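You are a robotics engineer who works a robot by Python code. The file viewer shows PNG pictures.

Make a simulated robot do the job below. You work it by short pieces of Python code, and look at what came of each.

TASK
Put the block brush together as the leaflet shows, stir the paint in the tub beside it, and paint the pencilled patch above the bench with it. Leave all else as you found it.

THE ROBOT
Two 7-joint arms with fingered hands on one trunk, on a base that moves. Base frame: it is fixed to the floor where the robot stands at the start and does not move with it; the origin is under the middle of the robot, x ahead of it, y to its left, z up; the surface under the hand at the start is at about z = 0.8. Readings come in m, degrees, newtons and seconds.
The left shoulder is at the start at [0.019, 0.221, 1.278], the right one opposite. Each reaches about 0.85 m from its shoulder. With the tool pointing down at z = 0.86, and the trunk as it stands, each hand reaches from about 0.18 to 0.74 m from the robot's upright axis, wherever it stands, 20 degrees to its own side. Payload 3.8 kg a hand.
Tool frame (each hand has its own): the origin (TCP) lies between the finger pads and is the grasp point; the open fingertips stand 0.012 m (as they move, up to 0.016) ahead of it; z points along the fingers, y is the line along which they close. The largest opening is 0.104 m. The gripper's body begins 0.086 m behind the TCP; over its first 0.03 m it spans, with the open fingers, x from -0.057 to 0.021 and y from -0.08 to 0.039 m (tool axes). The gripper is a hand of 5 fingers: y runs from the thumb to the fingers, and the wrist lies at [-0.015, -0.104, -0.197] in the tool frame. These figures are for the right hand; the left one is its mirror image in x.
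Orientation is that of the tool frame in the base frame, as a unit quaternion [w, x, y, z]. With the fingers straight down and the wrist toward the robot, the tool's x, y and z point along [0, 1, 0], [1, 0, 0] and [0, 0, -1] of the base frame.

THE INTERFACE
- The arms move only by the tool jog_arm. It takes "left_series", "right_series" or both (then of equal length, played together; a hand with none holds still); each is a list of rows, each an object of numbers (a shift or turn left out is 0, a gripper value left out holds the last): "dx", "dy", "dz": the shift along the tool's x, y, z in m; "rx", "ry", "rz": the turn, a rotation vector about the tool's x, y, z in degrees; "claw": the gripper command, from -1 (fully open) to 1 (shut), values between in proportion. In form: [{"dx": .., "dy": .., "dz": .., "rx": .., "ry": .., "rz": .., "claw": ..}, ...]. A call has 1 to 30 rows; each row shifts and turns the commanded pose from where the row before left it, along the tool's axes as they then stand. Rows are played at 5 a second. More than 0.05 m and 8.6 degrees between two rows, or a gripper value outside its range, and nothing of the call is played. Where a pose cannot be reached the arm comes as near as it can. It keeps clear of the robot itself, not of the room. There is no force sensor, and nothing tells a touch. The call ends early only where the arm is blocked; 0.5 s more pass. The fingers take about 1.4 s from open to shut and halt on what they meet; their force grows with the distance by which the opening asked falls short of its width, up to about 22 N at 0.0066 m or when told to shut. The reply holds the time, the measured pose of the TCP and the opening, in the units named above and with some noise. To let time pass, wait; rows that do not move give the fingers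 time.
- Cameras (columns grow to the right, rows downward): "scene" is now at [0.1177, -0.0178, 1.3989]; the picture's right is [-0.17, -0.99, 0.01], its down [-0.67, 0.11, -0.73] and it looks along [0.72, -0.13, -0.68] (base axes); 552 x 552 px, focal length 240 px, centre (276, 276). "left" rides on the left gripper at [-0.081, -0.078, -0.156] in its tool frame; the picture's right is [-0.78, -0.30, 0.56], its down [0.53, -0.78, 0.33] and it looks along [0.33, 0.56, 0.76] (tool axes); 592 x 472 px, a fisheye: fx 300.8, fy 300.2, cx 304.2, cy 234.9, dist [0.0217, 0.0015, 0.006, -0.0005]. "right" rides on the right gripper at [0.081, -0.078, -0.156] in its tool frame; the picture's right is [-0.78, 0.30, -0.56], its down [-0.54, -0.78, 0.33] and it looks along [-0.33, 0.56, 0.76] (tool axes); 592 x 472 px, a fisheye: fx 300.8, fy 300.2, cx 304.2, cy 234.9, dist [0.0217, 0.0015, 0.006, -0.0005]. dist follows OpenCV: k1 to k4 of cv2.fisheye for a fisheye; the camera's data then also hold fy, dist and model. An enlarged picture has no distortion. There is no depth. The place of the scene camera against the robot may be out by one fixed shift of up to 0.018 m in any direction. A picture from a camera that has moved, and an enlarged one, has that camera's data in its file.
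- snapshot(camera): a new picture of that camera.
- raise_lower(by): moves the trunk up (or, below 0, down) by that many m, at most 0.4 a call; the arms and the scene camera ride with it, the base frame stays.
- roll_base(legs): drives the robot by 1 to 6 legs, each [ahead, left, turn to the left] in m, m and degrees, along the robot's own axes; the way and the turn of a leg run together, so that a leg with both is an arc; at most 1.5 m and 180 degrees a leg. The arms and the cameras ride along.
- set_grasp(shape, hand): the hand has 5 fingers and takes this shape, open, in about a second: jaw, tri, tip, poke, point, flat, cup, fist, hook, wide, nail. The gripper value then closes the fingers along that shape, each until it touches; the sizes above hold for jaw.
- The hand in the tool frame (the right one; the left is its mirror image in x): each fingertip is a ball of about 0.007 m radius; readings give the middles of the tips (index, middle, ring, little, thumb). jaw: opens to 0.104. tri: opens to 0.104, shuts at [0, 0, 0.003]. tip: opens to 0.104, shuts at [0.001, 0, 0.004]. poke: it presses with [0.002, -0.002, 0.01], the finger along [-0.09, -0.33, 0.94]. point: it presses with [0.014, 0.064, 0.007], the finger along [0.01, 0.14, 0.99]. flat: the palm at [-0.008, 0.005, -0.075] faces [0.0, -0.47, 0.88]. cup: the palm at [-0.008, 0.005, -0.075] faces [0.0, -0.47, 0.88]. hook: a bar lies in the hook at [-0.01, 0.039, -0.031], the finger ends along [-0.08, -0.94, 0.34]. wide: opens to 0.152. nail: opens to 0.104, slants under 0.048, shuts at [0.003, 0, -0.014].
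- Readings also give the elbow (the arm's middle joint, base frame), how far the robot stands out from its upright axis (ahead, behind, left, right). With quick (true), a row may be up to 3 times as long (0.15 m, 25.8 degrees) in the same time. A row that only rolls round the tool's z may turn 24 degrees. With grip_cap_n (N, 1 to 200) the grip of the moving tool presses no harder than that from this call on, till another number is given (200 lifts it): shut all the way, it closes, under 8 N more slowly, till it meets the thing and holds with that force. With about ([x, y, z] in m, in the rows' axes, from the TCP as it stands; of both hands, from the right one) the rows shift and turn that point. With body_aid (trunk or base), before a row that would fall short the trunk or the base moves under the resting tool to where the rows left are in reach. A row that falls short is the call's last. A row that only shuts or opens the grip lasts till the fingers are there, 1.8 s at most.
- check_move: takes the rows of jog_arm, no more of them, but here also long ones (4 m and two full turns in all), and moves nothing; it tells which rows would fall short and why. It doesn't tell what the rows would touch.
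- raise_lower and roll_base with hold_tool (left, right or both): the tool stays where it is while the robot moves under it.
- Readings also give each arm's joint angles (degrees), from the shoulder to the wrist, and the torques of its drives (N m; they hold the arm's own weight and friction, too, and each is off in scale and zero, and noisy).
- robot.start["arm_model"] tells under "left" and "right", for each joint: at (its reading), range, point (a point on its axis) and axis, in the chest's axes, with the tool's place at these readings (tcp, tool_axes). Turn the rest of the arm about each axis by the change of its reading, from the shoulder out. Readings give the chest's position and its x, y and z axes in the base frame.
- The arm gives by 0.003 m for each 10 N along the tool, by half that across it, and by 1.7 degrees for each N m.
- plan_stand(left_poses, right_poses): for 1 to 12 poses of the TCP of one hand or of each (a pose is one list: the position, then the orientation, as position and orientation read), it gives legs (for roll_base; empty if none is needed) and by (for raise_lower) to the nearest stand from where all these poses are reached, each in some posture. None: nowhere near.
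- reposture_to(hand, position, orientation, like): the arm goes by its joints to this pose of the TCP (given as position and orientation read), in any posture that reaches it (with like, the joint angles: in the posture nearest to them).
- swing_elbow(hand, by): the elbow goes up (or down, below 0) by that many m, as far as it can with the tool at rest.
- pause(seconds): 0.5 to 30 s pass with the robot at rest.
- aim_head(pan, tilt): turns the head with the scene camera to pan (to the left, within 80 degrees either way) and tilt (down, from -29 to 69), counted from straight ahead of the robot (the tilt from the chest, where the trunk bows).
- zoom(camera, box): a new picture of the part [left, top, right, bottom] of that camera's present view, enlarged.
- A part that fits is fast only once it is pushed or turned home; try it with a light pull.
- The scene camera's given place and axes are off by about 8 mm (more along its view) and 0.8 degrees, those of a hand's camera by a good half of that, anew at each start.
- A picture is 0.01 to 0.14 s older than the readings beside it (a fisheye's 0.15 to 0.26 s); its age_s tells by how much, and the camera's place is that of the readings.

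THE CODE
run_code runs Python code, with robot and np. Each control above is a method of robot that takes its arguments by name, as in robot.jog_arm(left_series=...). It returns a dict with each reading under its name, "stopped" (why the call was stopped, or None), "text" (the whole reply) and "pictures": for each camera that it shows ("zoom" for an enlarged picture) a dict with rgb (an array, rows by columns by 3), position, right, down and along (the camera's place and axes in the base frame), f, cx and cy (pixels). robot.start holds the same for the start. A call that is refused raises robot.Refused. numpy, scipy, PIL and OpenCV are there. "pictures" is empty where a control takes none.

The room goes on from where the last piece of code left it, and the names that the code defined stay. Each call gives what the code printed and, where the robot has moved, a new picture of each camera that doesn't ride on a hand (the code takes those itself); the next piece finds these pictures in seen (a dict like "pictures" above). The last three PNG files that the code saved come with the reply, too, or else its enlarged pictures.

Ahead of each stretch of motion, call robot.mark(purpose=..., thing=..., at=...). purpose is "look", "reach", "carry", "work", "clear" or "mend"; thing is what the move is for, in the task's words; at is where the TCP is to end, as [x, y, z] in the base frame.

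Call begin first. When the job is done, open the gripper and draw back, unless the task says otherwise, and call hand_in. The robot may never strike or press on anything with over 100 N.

Request:
begin()

```text
The code runs in /workdir/runs/start0.
time_s: 0.0
left_position: [0.5514, 0.0952, 1.0899]
left_orientation: [0.0, 0.707, 0.707, 0.001]
left_gripper_width: 0.1035
left_shape: jaw
left_fingertips: [[-0.0058, 0.0586, 0.0035], [0.0106, 0.0585, 0.0036], [0.0284, 0.0595, 0.0], [0.0434, 0.0571, -0.0186], [-0.0005, -0.0588, 0.0007]]
left_joint angles: [44.3, 9.2, -25.7, 100.7, 10.9, -101.5, 27.4]
left_joint torques: [16.67, -0.82, 3.96, 6.02, -0.31, 0.73, -0.22]
left_elbow: [0.2352, 0.2564, 1.0837]
right_position: [0.4761, -0.3269, 1.1635]
right_orientation: [-0.001, 0.707, 0.707, 0.0]
right_gripper_width: 0.1037
right_shape: jaw
right_fingertips: [[0.0051, 0.0575, 0.0024], [-0.0109, 0.0592, 0.0044], [-0.0277, 0.0593, 0.0001], [-0.0428, 0.0571, -0.0183], [-0.0003, -0.0591, 0.0017]]
right_joint angles: [-11.9, 113.3, 17.8, 115.6, 88.9, -52.3, 39.8]
right_joint torques: [10.81, 9.06, 8.2, -2.98, -0.39, 0.52, 0.13]
right_elbow: [0.0786, -0.4865, 1.3916]
trunk travel left (down, up): [-0.35, 0.107]
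robot x, y, heading: [-0.0022, 0.0004, 0.1]
stands out: [0.627, 0.316, 0.319, 0.563]
chest position: [-0.0201, -0.0007, 1.2792]
chest axes: [[0.9995, 0.0, -0.0317], [0.0, 1.0, 0.0001], [0.0317, -0.0001, 0.9995]]
head pan, tilt: [-9.6, 40.9]
at 0 s; pictures: scene
```

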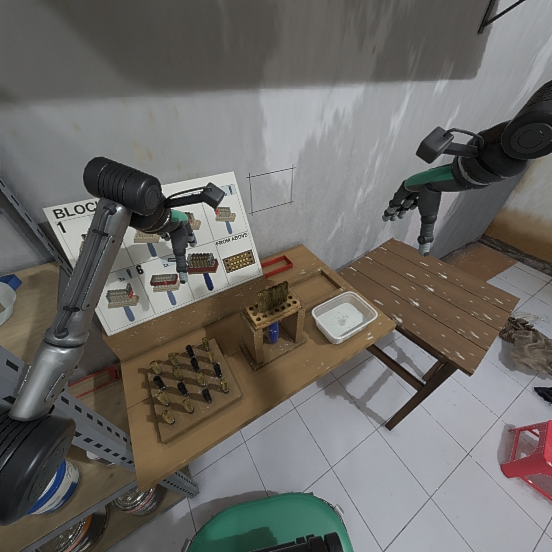

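```python
from PIL import Image
import json, os
print(robot.start.keys())
p=robot.start['pictures']['scene']
print({k:v for k,v in p.items() if k!='rgb'})
print(robot.start['arm_model'])
def save(pic,name):
    Image.fromarray(pic['rgb']).save(name)
Z={}
for n,b in [('leaf',[40,160,270,340]),('tray',[130,325,255,450]),('block',[225,265,335,375])]:
    r=robot.zoom(camera='scene',box=b)
    Z[n]=r['pictures']['zoom']
    print(Z[n]['rgb'].shape,{k:v for k,v in Z[n].items() if k!='rgb'})
    save(Z[n],n+'.png')
```

```text
dict_keys(['stopped', 'text', 'time_s', 'left_position', 'left_orientation', 'left_gripper_width', 'left_shape', 'left_fingertips', 'left_joint angles', 'left_joint torques', 'left_elbow', 'right_position', 'right_orientation', 'right_gripper_width', 'right_shape', 'right_fingertips', 'right_joint angles', 'right_joint torques', 'right_elbow', 'trunk travel left (down, up)', 'robot x, y, heading', 'stands out', 'chest position', 'chest axes', 'head pan, tilt', 'pictures', 'arm_model'])
{'position': array([ 0.1177, -0.0178,  1.3989]), 'right': array([-0.1673, -0.9859,  0.0052]), 'down': array([-0.6692,  0.1096, -0.7349]), 'along': array([ 0.724 , -0.1264, -0.6781]), 'f': 240.2, 'cx': 276.0, 'cy': 276.0, 'age_s': 0.094}
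{'left': {'at': [44.28, 9.19, -25.71, 100.73, 10.85, -101.52, 27.37], 'range': [[-66.0, 170.0], [-23.0, 147.0], [-147.0, 147.0], [2.0, 144.0], [-164.0, 164.0], [-115.0, 115.0], [-172.0, 172.0]], 'point': [[0.0397, 0.1522, 0.0002], [0.0397, 0.2212, 0.0002], [0.1001, 0.2352, -0.0617], [0.2616, 0.2551, -0.189], [0.3434, 0.2102, -0.1327], [0.4667, 0.1097, 0.0236], [0.5012, 0.1097, -0.0192]], 'axis': [[0.0, -1.0, 0.0001], [0.7158, 0.0001, 0.6983], [-0.6893, -0.1596, 0.7067], [-0.21, -0.8895, -0.4058], [-0.5528, 0.4504, -0.7011], [-0.3581, -0.8881, -0.2881], [-0.6269, 0.0, 0.7791]], 'slides': [False, False, False, False, False, False, False], 'tcp': [0.5774, 0.0947, -0.1702], 'tool_axes': [[-0.0001, 1.0, -0.0001], [0.9995, 0.0001, 0.0318], [0.0318, -0.0001, -0.9995]]}, 'right': {'at': [-11.93, 113.33, 17.85, 115.63, 88.89, -52.27, 39.81], 'range': [[-66.0, 170.0], [-23.0, 147.0], [-147.0, 147.0], [2.0, 144.0], [-164.0, 164.0], [-115.0, 115.0], [-172.0, 172.0]], 'point': [[0.0397, -0.152, 0.0003], [0.0397, -0.221, 0.0003], [0.0469, -0.3014, 0.0342], [0.0929, -0.4856, 0.1158], [0.1977, -0.4553, 0.117], [0.3887, -0.3423, 0.0954], [0.4232, -0.3423, 0.0525]], 'axis': [[0.0, -1.0, 0.0001], [-0.9784, 0.0, 0.2066], [0.0818, -0.9182, 0.3875], [-0.1193, 0.377, 0.9185], [0.8567, 0.5067, -0.0966], [0.4994, -0.7679, 0.4012], [0.6263, 0.0, -0.7796]], 'slides': [False, False, False, False, False, False, False], 'tcp': [0.4992, -0.3273, -0.0985], 'tool_axes': [[-0.0004, 1.0, -0.0003], [0.9995, 0.0004, 0.031], [0.031, -0.0003, -0.9995]]}}
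(552, 552, 3) {'position': array([ 0.1177, -0.0178,  1.3989]), 'right': array([-0.1673, -0.9859,  0.0052]), 'down': array([-0.6692,  0.1096, -0.7349]), 'along': array([ 0.724 , -0.1264, -0.6781]), 'f': 576.5, 'cx': 566.4, 'cy': 338.4, 'age_s': 0.094}
(552, 552, 3) {'position': array([ 0.1177, -0.0178,  1.3989]), 'right': array([-0.1673, -0.9859,  0.0052]), 'down': array([-0.6692,  0.1096, -0.7349]), 'along': array([ 0.724 , -0.1264, -0.6781]), 'f': 1060.7, 'cx': 644.7, 'cy': -216.4, 'age_s': 0.094}
(552, 552, 3) {'position': array([ 0.1177, -0.0178,  1.3989]), 'right': array([-0.1673, -0.9859,  0.0052]), 'down': array([-0.6692,  0.1096, -0.7349]), 'along': array([ 0.724 , -0.1264, -0.6781]), 'f': 1205.3, 'cx': 255.9, 'cy': 55.2, 'age_s': 0.094}
at 0 s; pictures: leaf.png, tray.png, block.png
```

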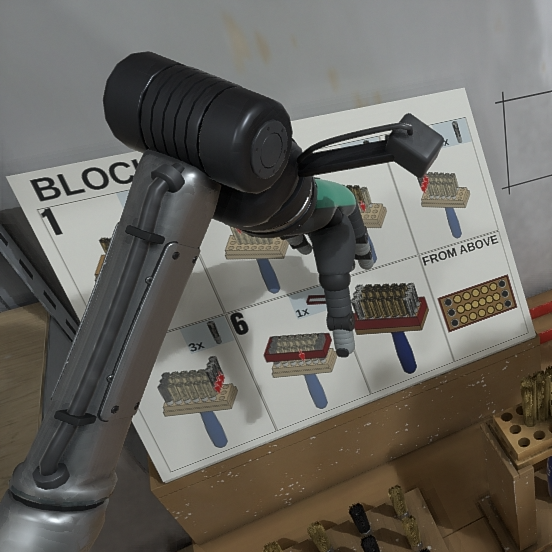

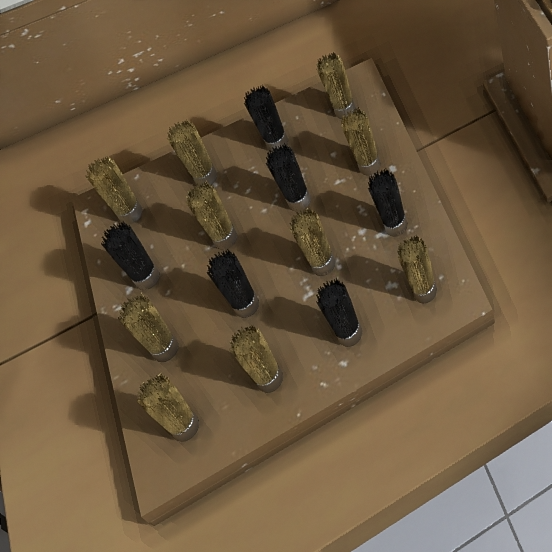

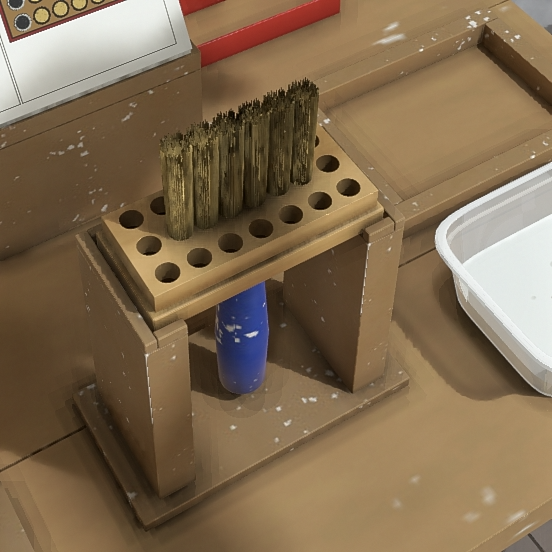

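```python
for n,b in [('leaf2',[180,170,270,300]),('leaf3',[100,250,200,335]),('rightb',[245,150,400,350])]:
    r=robot.zoom(camera='scene',box=b)
    Z[n]=r['pictures']['zoom']
    save(Z[n],n+'.png')
```

```text
at 0 s; pictures: leaf2.png, leaf3.png, rightb.png
```

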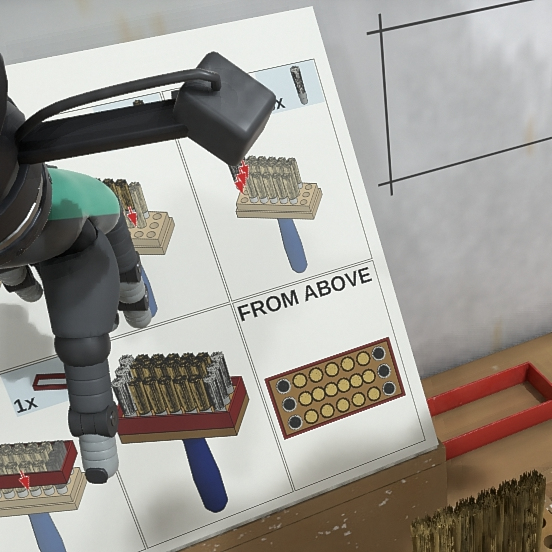

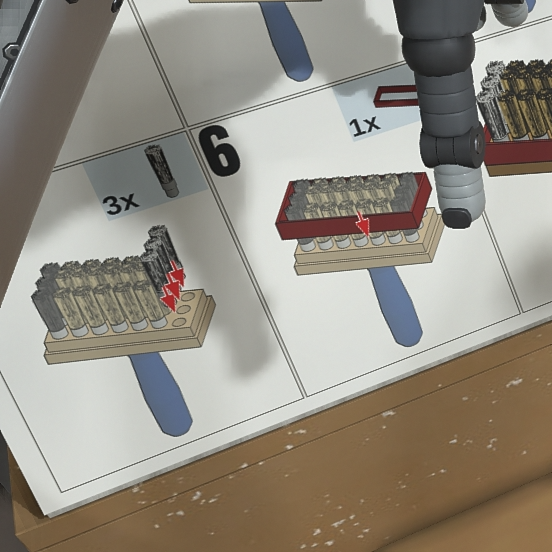

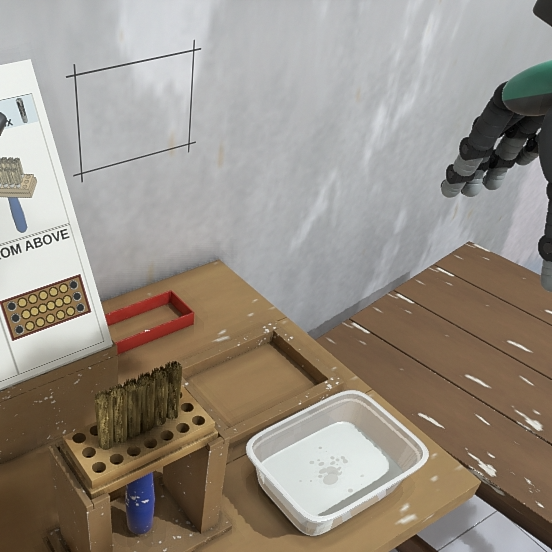

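```python
S={}
for c in ['left','right']:
    r=robot.snapshot(camera=c)
    S[c]=r['pictures'][c]
    print({k:v for k,v in S[c].items() if k!='rgb'})
    save(S[c],c+'0.png')
```

```text
{'position': array([0.473 , 0.0136, 1.2472]), 'right': array([-0.2968, -0.7764, -0.556 ]), 'down': array([-0.7772,  0.5347, -0.3319]), 'along': array([ 0.5549,  0.3336, -0.7621]), 'f': 300.8, 'cx': 304.2, 'cy': 234.9, 'fy': 300.2, 'dist': array([ 0.0217,  0.0015,  0.006 , -0.0005]), 'model': 'fisheye', 'age_s': 0.236}
{'position': array([ 0.3986, -0.2452,  1.32  ]), 'right': array([ 0.2966, -0.7766,  0.5557]), 'down': array([-0.7774, -0.5344, -0.3318]), 'along': array([ 0.5547, -0.3337, -0.7622]), 'f': 300.8, 'cx': 304.2, 'cy': 234.9, 'fy': 300.2, 'dist': array([ 0.0217,  0.0015,  0.006 , -0.0005]), 'model': 'fisheye', 'age_s': 0.189}
at 0 s; pictures: left0.png, right0.png
```

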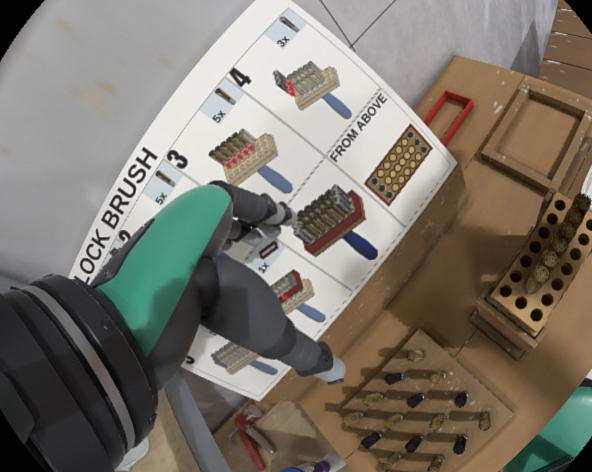

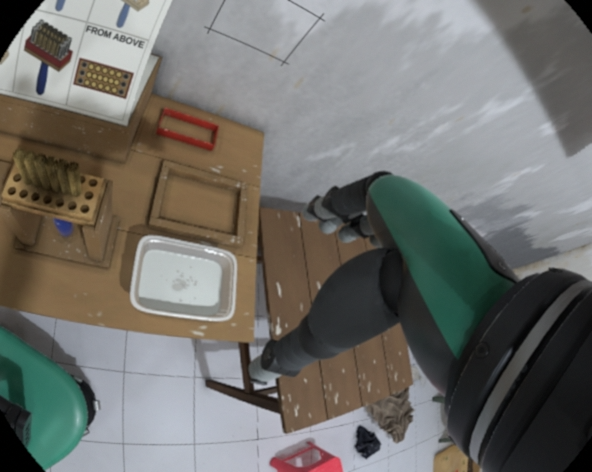

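```python
import cv2
from scipy.spatial.transform import Rotation as Rot
def ray(pic,u,v):
    if pic.get('model')=='fisheye':
        K=np.array([[pic['f'],0,pic['cx']],[0,pic['fy'],pic['cy']],[0,0,1]])
        x,y=cv2.fisheye.undistortPoints(np.array([[[u,v]]],float),K,np.array(pic['dist'],float))[0,0]
    else:
        x=(u-pic['cx'])/pic['f']; y=(v-pic['cy'])/pic.get('fy',pic['f'])
    d=x*np.array(pic['right'])+y*np.array(pic['down'])+np.array(pic['along'])
    return np.array(pic['position'],float),d/np.linalg.norm(d)
def proj(pic,P):
    P=np.atleast_2d(np.array(P,float))-pic['position']
    c=np.stack([P@pic['right'],P@pic['down'],P@pic['along']],1)
    if pic.get('model')=='fisheye':
        r=np.hypot(c[:,0],c[:,1]); th=np.arctan2(r,c[:,2]); k=pic['dist']
        td=th*(1+k[0]*th**2+k[1]*th**4+k[2]*th**6+k[3]*th**8)
        return np.stack([pic['f']*td*c[:,0]/r+pic['cx'],pic['fy']*td*c[:,1]/r+pic['cy']],1)
    return np.stack([pic['f']*c[:,0]/c[:,2]+pic['cx'],pic.get('fy',pic['f'])*c[:,1]/c[:,2]+pic['cy']],1)
def atz(pic,u,v,z):
    o,d=ray(pic,u,v); return o+d*(z-o[2])/d[2]
def tri(obs):
    A=np.zeros((3,3));b=np.zeros(3);rs=[ray(*o) for o in obs]
    for o,d in rs:
        M=np.eye(3)-np.outer(d,d);A+=M;b+=M@o
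    P=np.linalg.solve(A,b)
    return P,[float(np.linalg.norm(np.cross(P-o,d))) for o,d in rs]
np.set_printoptions(precision=4,suppress=True,linewidth=160)
def zoom(cam,box,name):
    p=robot.zoom(camera=cam,box=[int(round(x)) for x in box])['pictures']['zoom']; Z[name]=p; save(p,name+'.png'); return p
zoom('left',[60,0,380,320],'l_leaf')
zoom('left',[440,170,592,370],'l_block')
zoom('right',[0,130,140,280],'r_block')
for n in ['l_leaf','l_block','r_block']: print({k:v for k,v in Z[n].items() if k!='rgb'},Z[n]['rgb'].shape)
```

```text
{'position': array([0.473 , 0.0136, 1.2472]), 'right': array([-0.2968, -0.7764, -0.556 ]), 'down': array([-0.7772,  0.5347, -0.3319]), 'along': array([ 0.5549,  0.3336, -0.7621]), 'f': 349.5, 'cx': 479.5, 'cy': 462.1, 'age_s': 0.236} (592, 592, 3)
{'position': array([0.473 , 0.0136, 1.2472]), 'right': array([-0.2968, -0.7764, -0.556 ]), 'down': array([-0.7772,  0.5347, -0.3319]), 'along': array([ 0.5549,  0.3336, -0.7621]), 'f': 583.5, 'cx': -281.0, 'cy': 182.3, 'age_s': 0.236} (592, 592, 3)
{'position': array([ 0.3986, -0.2452,  1.32  ]), 'right': array([ 0.2966, -0.7766,  0.5557]), 'down': array([-0.7774, -0.5344, -0.3318]), 'along': array([ 0.5547, -0.3337, -0.7622]), 'f': 595.5, 'cx': 951.8, 'cy': 392.9, 'age_s': 0.189} (592, 592, 3)
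at 0 s; pictures: l_leaf.png, l_block.png, r_block.png
```

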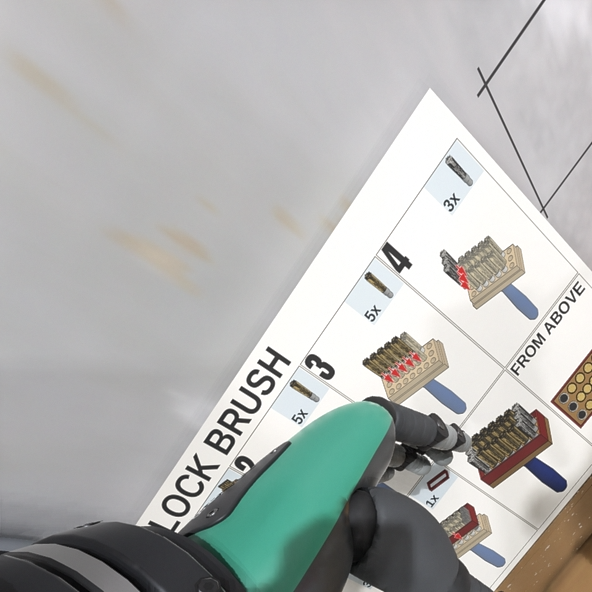

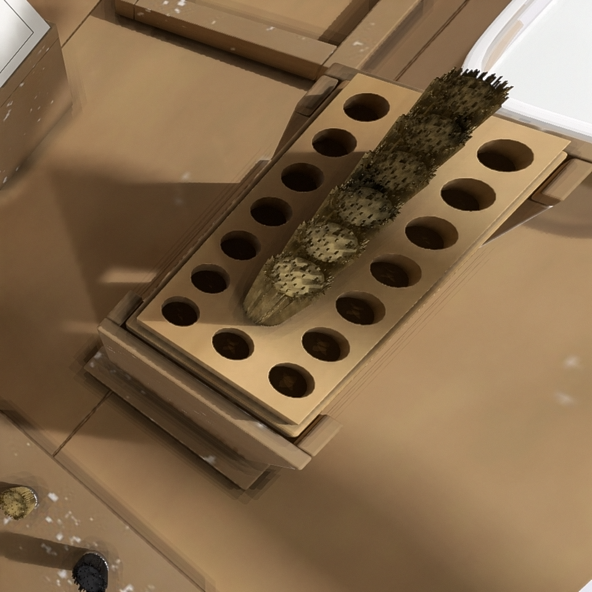

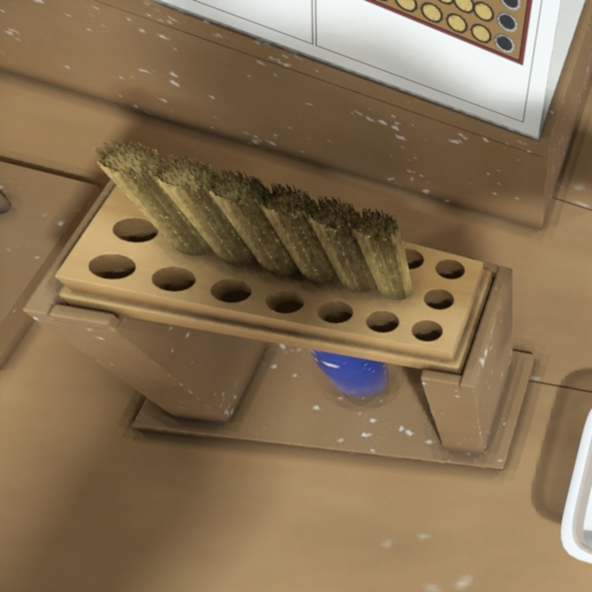

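```python
sf=[(167,271),(199,257),(230,242),(260,228),(290,214),(320,201),(348,187),(148,245),(131,218),(327,163)]
lf=[(291,380),(325,344),(360,308),(396,271),(432,233),(468,194),(505,155),(232,344),(180,311),None]
rf=[(112,266),(173,279),(231,291),(284,302),(335,312),(382,321),(427,330),(135,229),None,(439,299)]
for a,b,c in zip(sf,lf,rf):
    o=[(Z['block'],*a)]
    if b:o.append((Z['l_block'],*b))
    if c:o.append((Z['r_block'],*c))
    print(tri(o), tri(o[1:]) if len(o)==3 else '')
zoom('left',[320,310,530,472],'l_tray')
zoom('right',[110,80,280,340],'r_tub')
zoom('left',[400,40,592,232],'l_band')
```

```text
(array([ 0.47  , -0.0343,  0.9499]), [0.008753336699554639, 0.004817365780519955, 0.008337972366720516]) (array([ 0.4722, -0.035 ,  0.9654]), [0.0009880378647451012, 0.0009880378647450815])
(array([ 0.4761, -0.05  ,  0.9496]), [0.008997151679723056, 0.005037993870686298, 0.008357426305337898]) (array([ 0.4782, -0.0501,  0.965 ]), [0.0010213595641746897, 0.001021359564174826])
(array([ 0.4824, -0.0658,  0.9496]), [0.008905148852682373, 0.004907671295415406, 0.00814463221950023]) (array([ 0.4842, -0.0653,  0.9644]), [0.0008178283535569182, 0.0008178283535568025])
(array([ 0.4885, -0.0814,  0.9498]), [0.009006468165400974, 0.005087528116404417, 0.008064396350025257]) (array([ 0.4902, -0.0805,  0.9644]), [0.0007797338022301805, 0.0007797338022301553])
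(array([ 0.4949, -0.0973,  0.9498]), [0.009166764413238606, 0.0050518271584356605, 0.008095216959329198]) (array([ 0.4964, -0.0957,  0.9641]), [0.0006029178253043658, 0.0006029178253043195])
(array([ 0.5012, -0.113 ,  0.9497]), [0.009697903711034832, 0.005175156981168292, 0.008421928360195095]) (array([ 0.5027, -0.1108,  0.9641]), [0.0005567489161459094, 0.0005567489161460501])
(array([ 0.5077, -0.1287,  0.9497]), [0.009561287926372638, 0.005049455395556194, 0.008227394938090426]) (array([ 0.5089, -0.126 ,  0.9637]), [0.000384211000475549, 0.0003842110004754185])
(array([ 0.4872, -0.0272,  0.9497]), [0.009114145921702786, 0.004831448055212197, 0.008565690529326942]) (array([ 0.4887, -0.0283,  0.9659]), [0.0007447398007268371, 0.0007447398007269284])
(array([ 0.5097, -0.025 ,  0.931 ]), [0.0015630586168312178, 0.001563058616831205]) 
(array([ 0.5241, -0.1199,  0.9471]), [0.008325909721128833, 0.008325909721128764])
at 0 s; pictures: l_tray.png, r_tub.png, l_band.png
```

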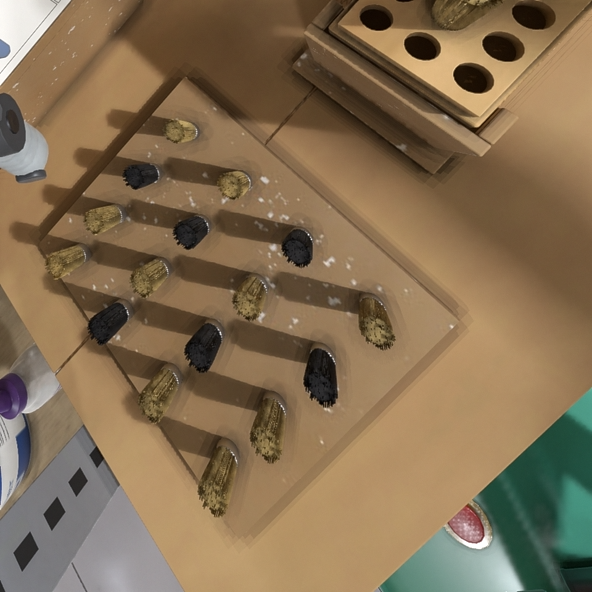

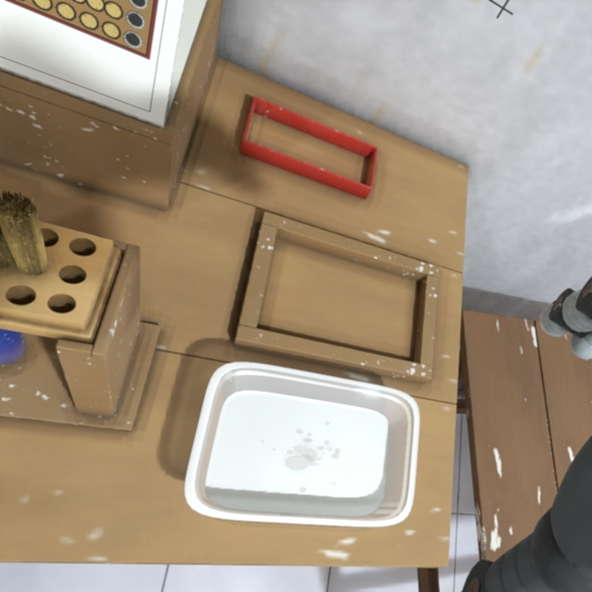

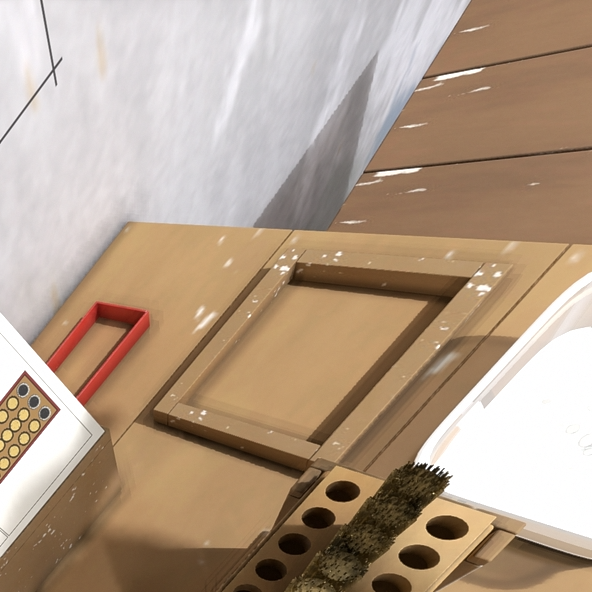

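```python
zoom('scene',[145,385,205,445],'s_t1')
zoom('left',[195,110,305,220],'l_step3')
zoom('scene',[238,272,308,342],'s_blk')
for n in ['s_t1','l_step3','s_blk']: print({k:v for k,v in Z[n].items() if k in('f','cx','cy')},Z[n]['rgb'].shape)
```

```text
{'f': 2209.8, 'cx': 1205.2, 'cy': -1002.8} (552, 552, 3)
{'f': 1441.8, 'cx': 583.4, 'cy': 663.3} (592, 592, 3)
{'f': 1894.1, 'cx': 299.7, 'cy': 31.5} (552, 552, 3)
at 0 s; pictures: s_t1.png, l_step3.png, s_blk.png
```

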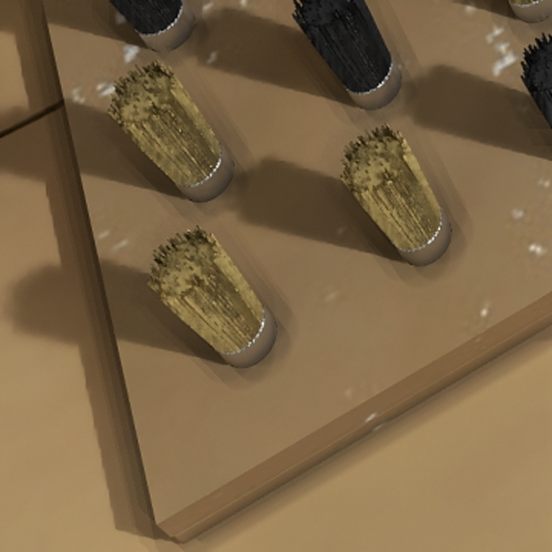

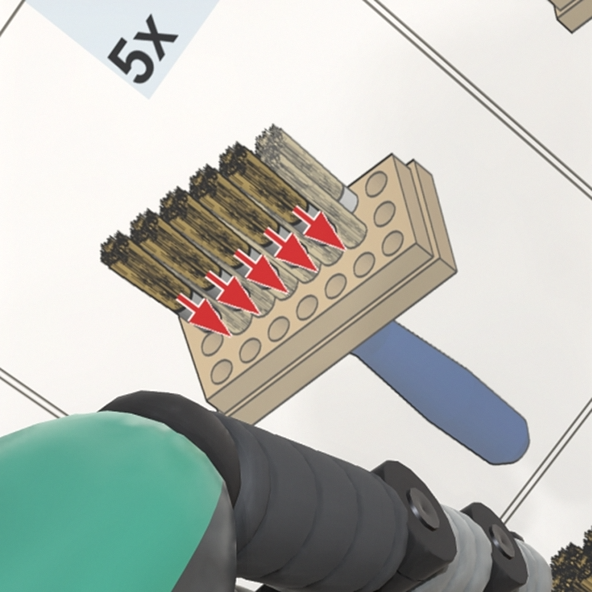

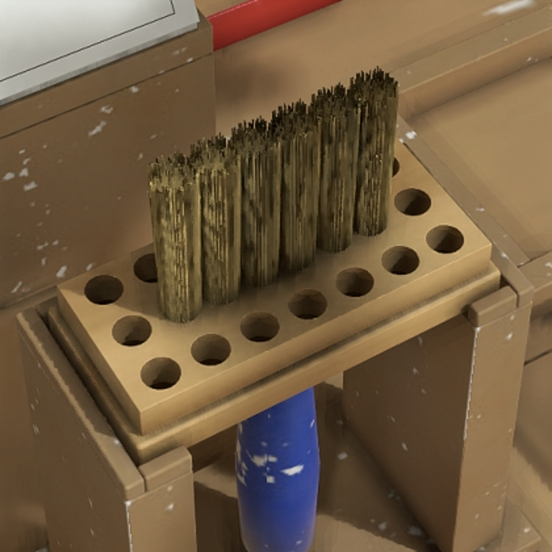

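```python
from scipy.optimize import least_squares
for n in Z: Z[n]['cam']='left' if n.startswith('l_') else 'right' if n.startswith('r_') else 'scene'
for n in Z: Z[n]['shot']=Z[n]['cam']+'0'
S['scene']=robot.start['pictures']['scene']
for c in S: S[c]['cam']=c; S[c]['shot']=c+'0'
ERR={c:np.zeros(6) for c in ['scene','left','right']}
def camR(p):
    R=np.stack([p['right'],p['down'],p['along']],1); U,_,Vt=np.linalg.svd(R); return U@Vt
def cor(p,err=None,e2=None):
    e=ERR[p['cam']] if err is None else err
    if e2 is not None: e=e+e2
    R=camR(p); q=dict(p); R2=R@Rot.from_rotvec(e[3:]).as_matrix()
    q['position']=np.array(p['position'])+R@e[:3]; q['right'],q['down'],q['along']=R2[:,0],R2[:,1],R2[:,2]
    return q
OBS=[] # name,pic,u,v
hn=['F0','F1','F2','F3','F4','F5','F6','M0','B0','M7']
for n,a,b,c in zip(hn,sf,lf,rf):
    OBS.append((n,Z['block'],*a))
    if b:OBS.append((n,Z['l_block'],*b))
    if c:OBS.append((n,Z['r_block'],*c))
st=[[(103,172),(184,135),(259,98),(331,66)],[(118,238),(203,197),(281,158),(356,124)],[(138,312),(224,265),(307,223),(384,183)],[(157,392),(249,341),(333,293),(414,250)]]
lt=[[(58,265),(96,220),(136,175),(177,131)],[(100,329),(145,281),(187,234),(231,185)],[(153,409),(200,356),(247,303),(296,251)],[(215,498),(266,446),(322,390),(377,333)]]
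for i in range(4):
    for j in range(4):
        OBS+= [(f'T{i}{j}',Z['tray'],*st[i][j]),(f'T{i}{j}',Z['l_tray'],*lt[i][j])]
OBS+=[('trayFR',Z['tray'],493,314),('trayFR',Z['l_tray'],459,321),('trayBR',Z['tray'],371,59),('trayBR',Z['l_tray'],185,75),('trayFL',Z['tray'],143,516),('trayFL',Z['l_tray'],233,536),
('bandBR',Z['rightb'],171,291),('bandBR',Z['r_tub'],377,148),('bandBR',Z['l_band'],97,303),
('bandFR',Z['rightb'],194,313),('bandFR',Z['r_tub'],371,187),('bandFR',Z['l_band'],149,313),
('benchBR',Z['rightb'],219,260),('benchBR',Z['r_tub'],468,166),('benchBR',Z['l_band'],128,222),
('benchFR',Z['rightb'],480,483),('benchFR',Z['r_tub'],448,566),
('frameBRi',Z['rightb'],273,331),('frameBRi',Z['r_tub'],428,277),('frameBRi',Z['l_band'],297,262),
('frameFRi',Z['rightb'],328,379),('frameFRi',Z['r_tub'],421,362),('frameFRi',Z['l_band'],473,277),
('patchBR',Z['rightb'],189,144),('patchBR',Z['r_tub'],503,7),('patchBR',Z['l_band'],54,68),
('patchTL',Z['leaf2'],381,31),('patchTL',Z['l_leaf'],485,82),
('patchBL',Z['leaf2'],391,183),('patchBL',Z['l_leaf'],543,210),('patchBL',S['right'],210.5,29),
('patchTR',Z['rightb'],194,50),('patchTR',S['right'],320,17.5),
('leafTR',Z['leaf2'],312,7),('leafTR',Z['l_leaf'],430,88),
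('leafBR',Z['leaf2'],438,446),('leafBR',Z['r_tub'],164,125),('leafBR',Z['l_band'],105,430)]
def BA(OBS,sig=1.5,verbose=True):
    names=sorted({o[0] for o in OBS}); names=[n for n in names if len({o[1]['shot'] for o in OBS if o[0]==n})>1]
    O=[o for o in OBS if o[0] in names]; cams=['scene','left','right']
    x0=np.concatenate([ERR[c] for c in cams]+[tri([(cor(o[1]),o[2],o[3]) for o in O if o[0]==n])[0] for n in names])
    pri=np.array([.012,.012,.014,.009,.009,.009]+[.003,.003,.004,.005,.005,.005]*2)
    groups={}
    for o in O: groups.setdefault(id(o[1]),[]).append(o)
    def f(x):
        r=[x[:18]/pri]; P=x[18:].reshape(-1,3)
        for g in groups.values():
            p=g[0][1];k=cams.index(p['cam']); q=cor(p,x[6*k:6*k+6])
            r.append(((proj(q,P[[names.index(o[0]) for o in g]])-np.array([o[2:4] for o in g]))/sig).ravel())
        return np.concatenate(r)
    s=least_squares(f,x0,loss='soft_l1',x_scale=0.01)
    for k,c in enumerate(cams): ERR[c]=s.x[6*k:6*k+6]
    if verbose: print(ERR,'rms',np.sqrt(np.mean(s.fun[18:]**2))*sig)
    return dict(zip(names,s.x[18:].reshape(-1,3)))
P=BA(OBS)
a=P['F6']-P['F0']; yaw=np.arctan2(a[0],-a[1]); print(np.degrees(yaw))
def setframe(y):
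    global U,V,RB
    V=np.array([np.cos(y),np.sin(y),0]);U=np.array([np.sin(y),-np.cos(y),0]);RB=np.stack([U,V,[0,0,1]],1)
setframe(yaw)
for n in P: print(n,P[n],RB.T@P[n])
```

```text
{'scene': array([-0.003 , -0.0153,  0.0087, -0.0001, -0.0022, -0.0009]), 'left': array([-0.0009,  0.001 , -0.0011,  0.0002, -0.0022, -0.0012]), 'right': array([ 0.0004,  0.0007,  0.0021, -0.0035,  0.0016,  0.0004])} rms 0.5528843957997558
21.820153791490768
B0 [ 0.5061 -0.0218  0.9605] [0.2083 0.4617 0.9605]
F0 [ 0.4726 -0.0353  0.9602] [0.2084 0.4256 0.9602]
F1 [ 0.4786 -0.0506  0.9598] [0.2249 0.4255 0.9598]
F2 [ 0.4848 -0.0661  0.9596] [0.2415 0.4255 0.9596]
F3 [ 0.4908 -0.0814  0.9597] [0.258  0.4254 0.9597]
F4 [ 0.497  -0.0969  0.9595] [0.2747 0.4254 0.9595]
F5 [ 0.5033 -0.1123  0.9593] [0.2913 0.4255 0.9593]
F6 [ 0.5096 -0.1277  0.9592] [0.308  0.4256 0.9592]
M0 [ 0.4894 -0.0283  0.9599] [0.2082 0.4438 0.9599]
M7 [ 0.5265 -0.121   0.9592] [0.3081 0.4438 0.9592]
T00 [0.4569 0.2219 0.8611] [-0.0362  0.5067  0.8611]
T01 [0.4734 0.1829 0.8595] [0.0061 0.5075 0.8595]
T02 [0.4892 0.1433 0.861 ] [0.0488 0.5074 0.861 ]
T03 [0.5037 0.1039 0.8614] [0.0907 0.5062 0.8614]
T10 [0.418  0.2069 0.8615] [-0.0368  0.465   0.8615]
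T11 [0.434  0.1668 0.8604] [0.0064 0.4649 0.8604]
T12 [0.4496 0.1279 0.8611] [0.0483 0.465  0.8611]
T13 [0.4654 0.0892 0.8584] [0.0902 0.4652 0.8584]
T20 [0.3774 0.1897 0.8639] [-0.0358  0.4208  0.8639]
T21 [0.3942 0.151  0.863 ] [0.0063 0.4221 0.863 ]
T22 [0.4105 0.1122 0.8611] [0.0485 0.4228 0.8611]
T23 [0.4262 0.0732 0.8611] [0.0904 0.4229 0.8611]
T30 [0.339  0.1744 0.8635] [-0.0359  0.3796  0.8635]
T31 [0.3547 0.1353 0.8644] [0.0062 0.3796 0.8644]
T32 [0.3706 0.0962 0.8646] [0.0484 0.3798 0.8646]
T33 [0.3863 0.0575 0.8633] [0.0902 0.38   0.8633]
bandBR [ 0.8827 -0.1792  0.8105] [0.4945 0.7529 0.8105]
bandFR [ 0.8261 -0.2001  0.813 ] [0.4928 0.6925 0.813 ]
benchBR [ 0.9797 -0.2764  0.7876] [0.6207 0.8068 0.7876]
benchFR [ 0.5117 -0.463   0.7877] [0.62   0.303  0.7877]
frameBRi [ 0.7772 -0.3022  0.8068] [0.5694 0.6091 0.8068]
frameFRi [ 0.675  -0.3404  0.8109] [0.5669 0.5001 0.8109]
leafBR [ 0.6773 -0.0709  0.9075] [0.3176 0.6024 0.9075]
leafTR [ 0.8135 -0.0157  1.1704] [0.3169 0.7494 1.1704]
patchBL [ 0.898  -0.0626  0.999 ] [0.3919 0.8104 0.999 ]
patchBR [ 0.9518 -0.2119  1.003 ] [0.5504 0.8048 1.003 ]
patchTL [ 0.8848 -0.0623  1.127 ] [0.3867 0.7982 1.127 ]
patchTR [ 0.95   -0.2123  1.1244] [0.5502 0.803  1.1244]
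trayBR [0.5411 0.0907 0.8079] [0.117  0.5361 0.8079]
trayFL [0.3049 0.1917 0.8108] [-0.0646  0.3544  0.8108]
trayFR [0.3706 0.023  0.8071] [0.1164 0.3526 0.8071]
at 0 s; pictures: none, as the robot has not moved
```

```python
def W(u,v,z): return RB@np.array([u,v,z],float)
def B(p): return RB.T@np.array(p,float)
def circ(c,r,n=48,R=None):
    t=np.linspace(0,2*np.pi,n); d=np.stack([np.cos(t),np.sin(t),0*t],1)*r
    if R is not None: d=d@R.T
    return np.array(c)+d
def overlay(p,curves,name,scale=1.5,crop=None,gamma=1.0):
    im=p['rgb']
    if gamma!=1: im=(255*(im/255.)**gamma).astype(np.uint8)
    x0=y0=0
    if crop: x0,y0,x1,y1=crop; im=im[y0:y1,x0:x1]
    im=cv2.resize(im,None,fx=scale,fy=scale,interpolation=cv2.INTER_CUBIC); q=cor(p)
    for c in curves:
        col=(0,255,255)
        if isinstance(c,tuple): c,col=c
        uv=(proj(q,c)-[x0,y0]+0.5)*scale-0.5
        if len(uv)==1: cv2.drawMarker(im,tuple(np.round(uv[0]).astype(int)),col,cv2.MARKER_CROSS,9,1)
        else: cv2.polylines(im,[np.round(uv*16).astype(np.int32)],False,col,1,cv2.LINE_AA,4)
    if name: Image.fromarray(im).save(name+'.png')
    return im
for n in ['s_t1','s_blk']: Z[n]['cam']='scene';Z[n]['shot']='scene0'
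cs=[]
for (u,v) in [(-0.036,0.380),(0.0062,0.380),(-0.036,0.4222)]:
    cs+=[(circ(W(u,v,0.808),0.006),(255,0,0)),(circ(W(u,v,0.816),0.006),(0,255,0)),circ(W(u,v,0.862),0.007)]
overlay(Z['s_t1'],cs,'o1')
cs=[circ(P[n],0.0055) for n in hn]+[(circ(W(0.2082+k*0.01427,0.4437,z),0.0065),(255,0,0)) for k in (1,6) for z in (0.9597,1.012)]
overlay(Z['s_blk'],cs,'o2'); overlay(Z['l_block'],cs,'o3');
```

```text
at 0 s; pictures: o1.png, o2.png, o3.png
```

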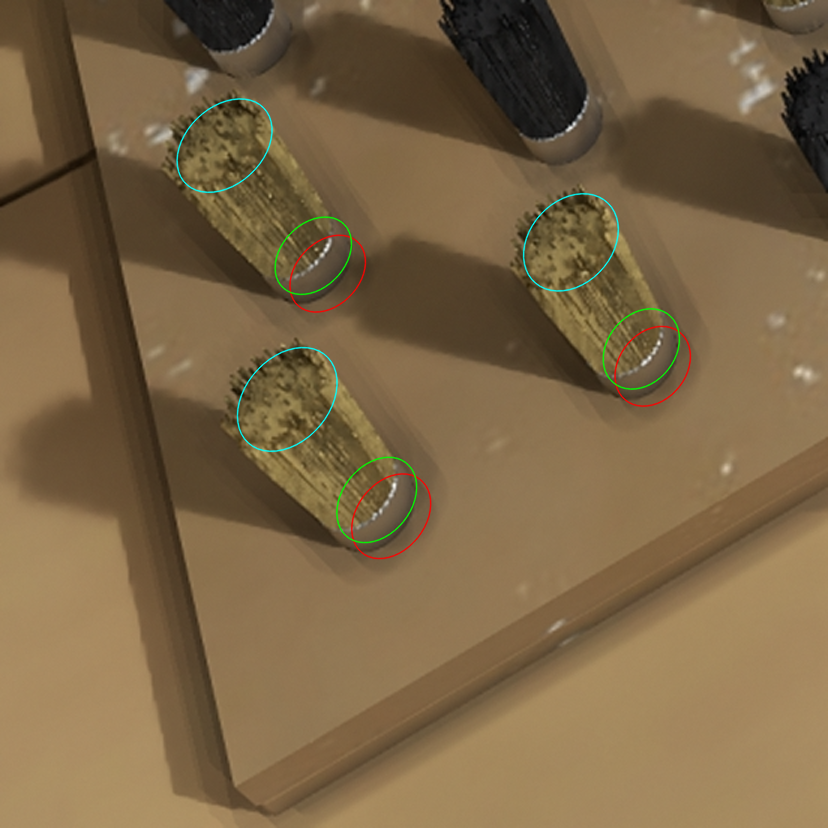

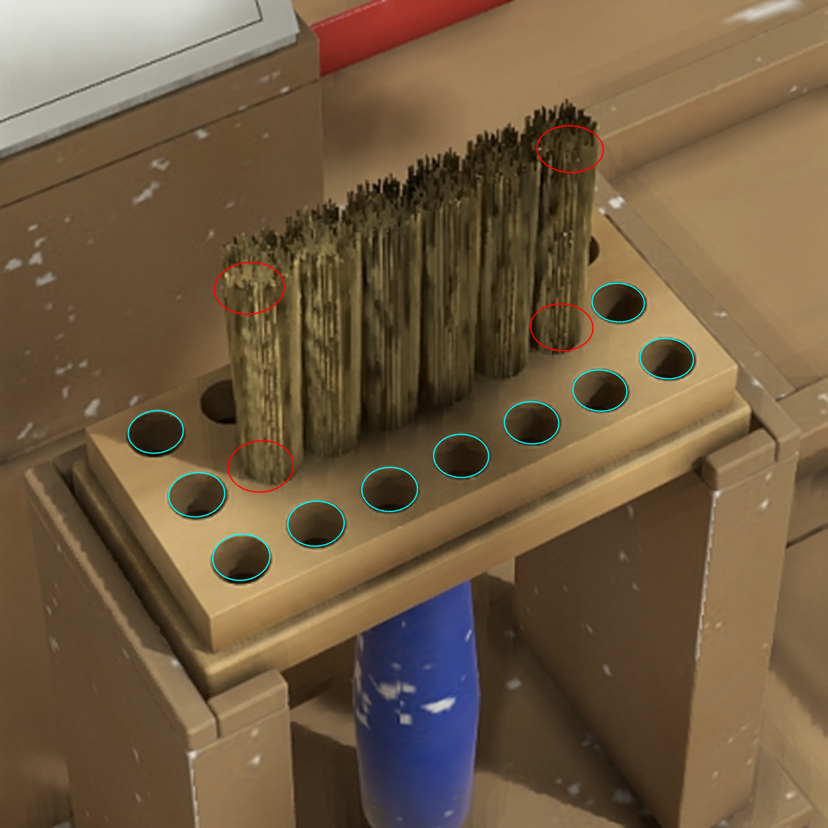

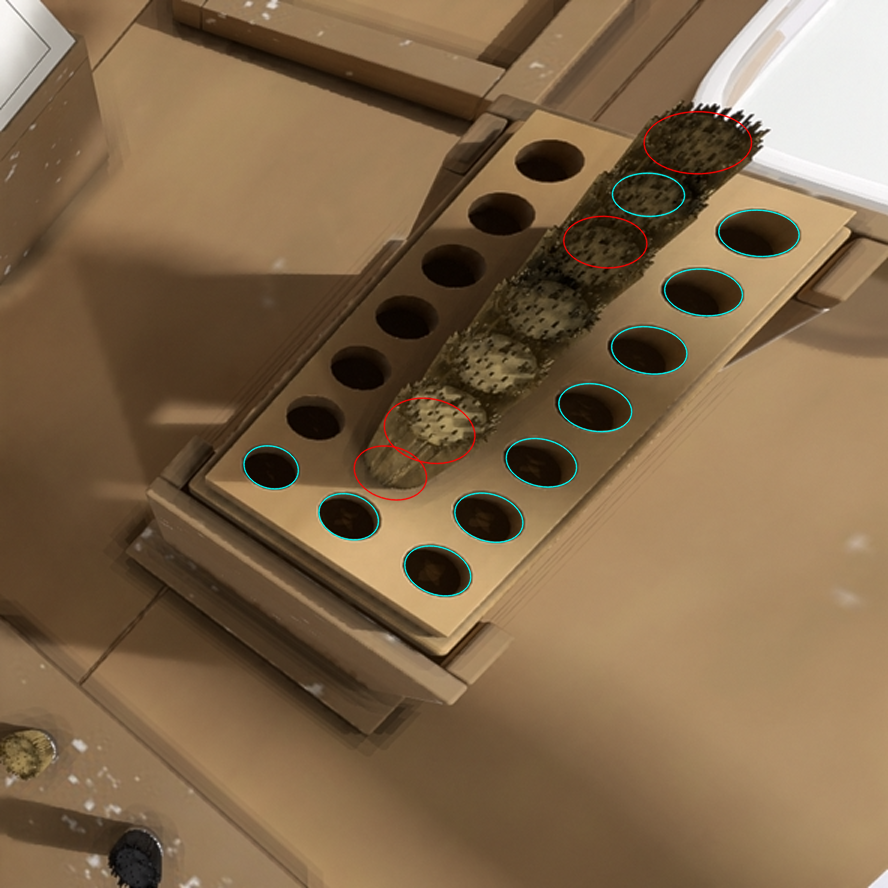

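```python
def zoom(cam,box,name,shot=None,sv=True):
    p=robot.zoom(camera=cam,box=[int(round(x)) for x in box])['pictures']['zoom']; p['cam']=cam;p['shot']=shot or cam+str(SHOT); Z[name]=p
    if sv: save(p,name+'.png')
    return p
SHOT=0
zoom('left',[200,70,250,120],'l_icon')
p=zoom('left',[510,255,580,325],'l_holes',sv=False)
overlay(p,[circ(P[n]-[0,0,d],0.0058) for n in ['F0','F1','F2','F3'] for d in (0,0.013)],'o1',scale=1.2,gamma=0.5)
zoom('scene',[215,245,265,285],'s_above');
```

```text
at 0 s; pictures: l_icon.png, o1.png, s_above.png
```

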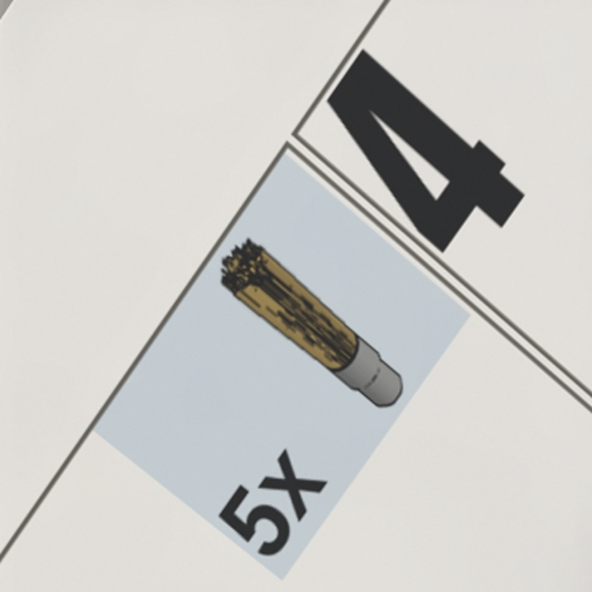

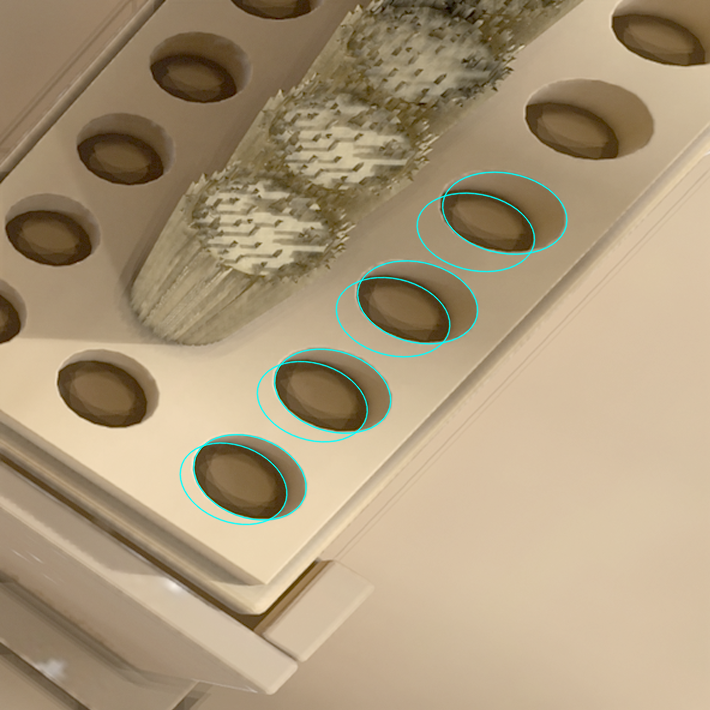

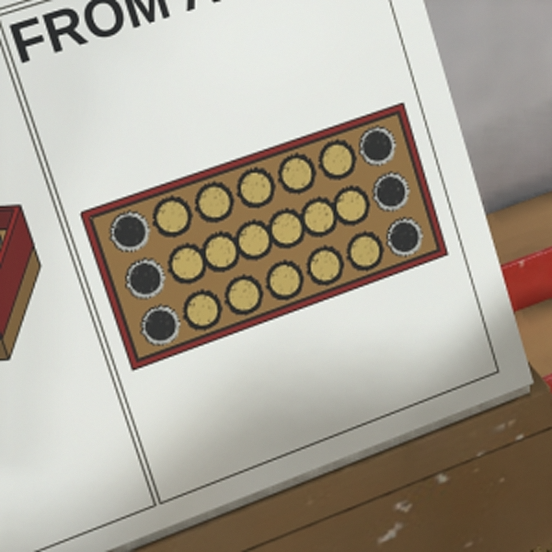

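```python
def q2R(q): return Rot.from_quat([q[1],q[2],q[3],q[0]]).as_matrix()
def R2q(R):
    q=Rot.from_matrix(R).as_quat(); return [float(q[3]),float(q[0]),float(q[1]),float(q[2])]
LAST=dict(robot.start)
CMD={h:(np.array(LAST[h+'_position'],float),q2R(LAST[h+'_orientation'])) for h in ['left','right']}
def meas(h,r=None):
    r=r or LAST; return np.array(r[h+'_position'],float),q2R(r[h+'_orientation'])
def Rdown(yawdeg=0):
    R=np.stack([-U,V,[0,0,-1.]],1); return Rot.from_euler('z',yawdeg,degrees=True).as_matrix()@R
def mkrows(start,poses,claws=None):
    p,R=start; rows=[]
    for i,(p2,R2) in enumerate(poses):
        d=R.T@(p2-p); w=np.degrees(Rot.from_matrix(R.T@R2).as_rotvec())
        row=dict(dx=float(d[0]),dy=float(d[1]),dz=float(d[2]),rx=float(w[0]),ry=float(w[1]),rz=float(w[2]))
        if claws is not None and claws[i] is not None: row['claw']=float(claws[i])
        rows.append(row); p,R=p2,R2
    return rows
def seg(a,b,step=0.04,astep=7.5,n=None):
    w=Rot.from_matrix(a[1].T@b[1]).as_rotvec()
    if n is None: n=max(1,int(np.ceil(max(np.linalg.norm(b[0]-a[0])/step,np.degrees(np.linalg.norm(w))/astep)-1e-6)))
    return [(a[0]+(b[0]-a[0])*k/n,a[1]@Rot.from_rotvec(w*k/n).as_matrix()) for k in range(1,n+1)]
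def path(start,wps,step=0.04,astep=7.5):
    out=[];a=start
    for w in wps:
        out+=seg(a,w[:2],w[2] if len(w)>2 else step,astep); a=w[:2]
    return out
Rd=Rdown()
for tgt in [W(0.09,0.38,0.92),W(-0.036,0.38,0.86),W(-0.036,0.507,0.86),W(0.308,0.4256,1.09),W(0.308,0.4256,1.01),W(0.208,0.462,1.09)]:
    r=robot.check_move(left_series=mkrows(CMD['left'],[(tgt,Rd)])); print(B(tgt),r['text'])
r=robot.zoom(camera='scene',box=[0,0,10,10]); print(r.keys(), r['text'])
```

```text
[0.09 0.38 0.92] every row is in reach
left fingertips at the last pose, as now bent (base frame): [[0.442, 0.073, 0.918], [0.436, 0.089, 0.917], [0.431, 0.105, 0.921], [0.423, 0.118, 0.94], [0.331, 0.035, 0.919]]
[-0.036  0.38   0.86 ] every row is in reach
left fingertips at the last pose, as now bent (base frame): [[0.395, 0.19, 0.858], [0.389, 0.206, 0.857], [0.384, 0.222, 0.861], [0.376, 0.235, 0.88], [0.284, 0.152, 0.859]]
[-0.036  0.507  0.86 ] every row is in reach
left fingertips at the last pose, as now bent (base frame): [[0.513, 0.237, 0.858], [0.507, 0.253, 0.857], [0.502, 0.269, 0.861], [0.494, 0.282, 0.88], [0.402, 0.199, 0.859]]
[0.308  0.4256 1.09  ] every row is in reach
left fingertips at the last pose, as now bent (base frame): [[0.565, -0.112, 1.088], [0.56, -0.096, 1.087], [0.555, -0.08, 1.091], [0.546, -0.067, 1.11], [0.455, -0.15, 1.089]]
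[0.308  0.4256 1.01  ] every row is in reach
left fingertips at the last pose, as now bent (base frame): [[0.565, -0.113, 1.008], [0.56, -0.096, 1.007], [0.554, -0.08, 1.011], [0.546, -0.067, 1.03], [0.454, -0.15, 1.009]]
[0.208 0.462 1.09 ] every row is in reach
left fingertips at the last pose, as now bent (base frame): [[0.562, -0.006, 1.088], [0.557, 0.01, 1.087], [0.551, 0.026, 1.091], [0.543, 0.039, 1.11], [0.451, -0.044, 1.089]]
dict_keys(['stopped', 'text', '16.00 times; it has an f, cx and cy of its own', 'pictures']) 16.00 times; it has an f, cx and cy of its own
at 0 s; pictures: scene, 028_zoom.png
```

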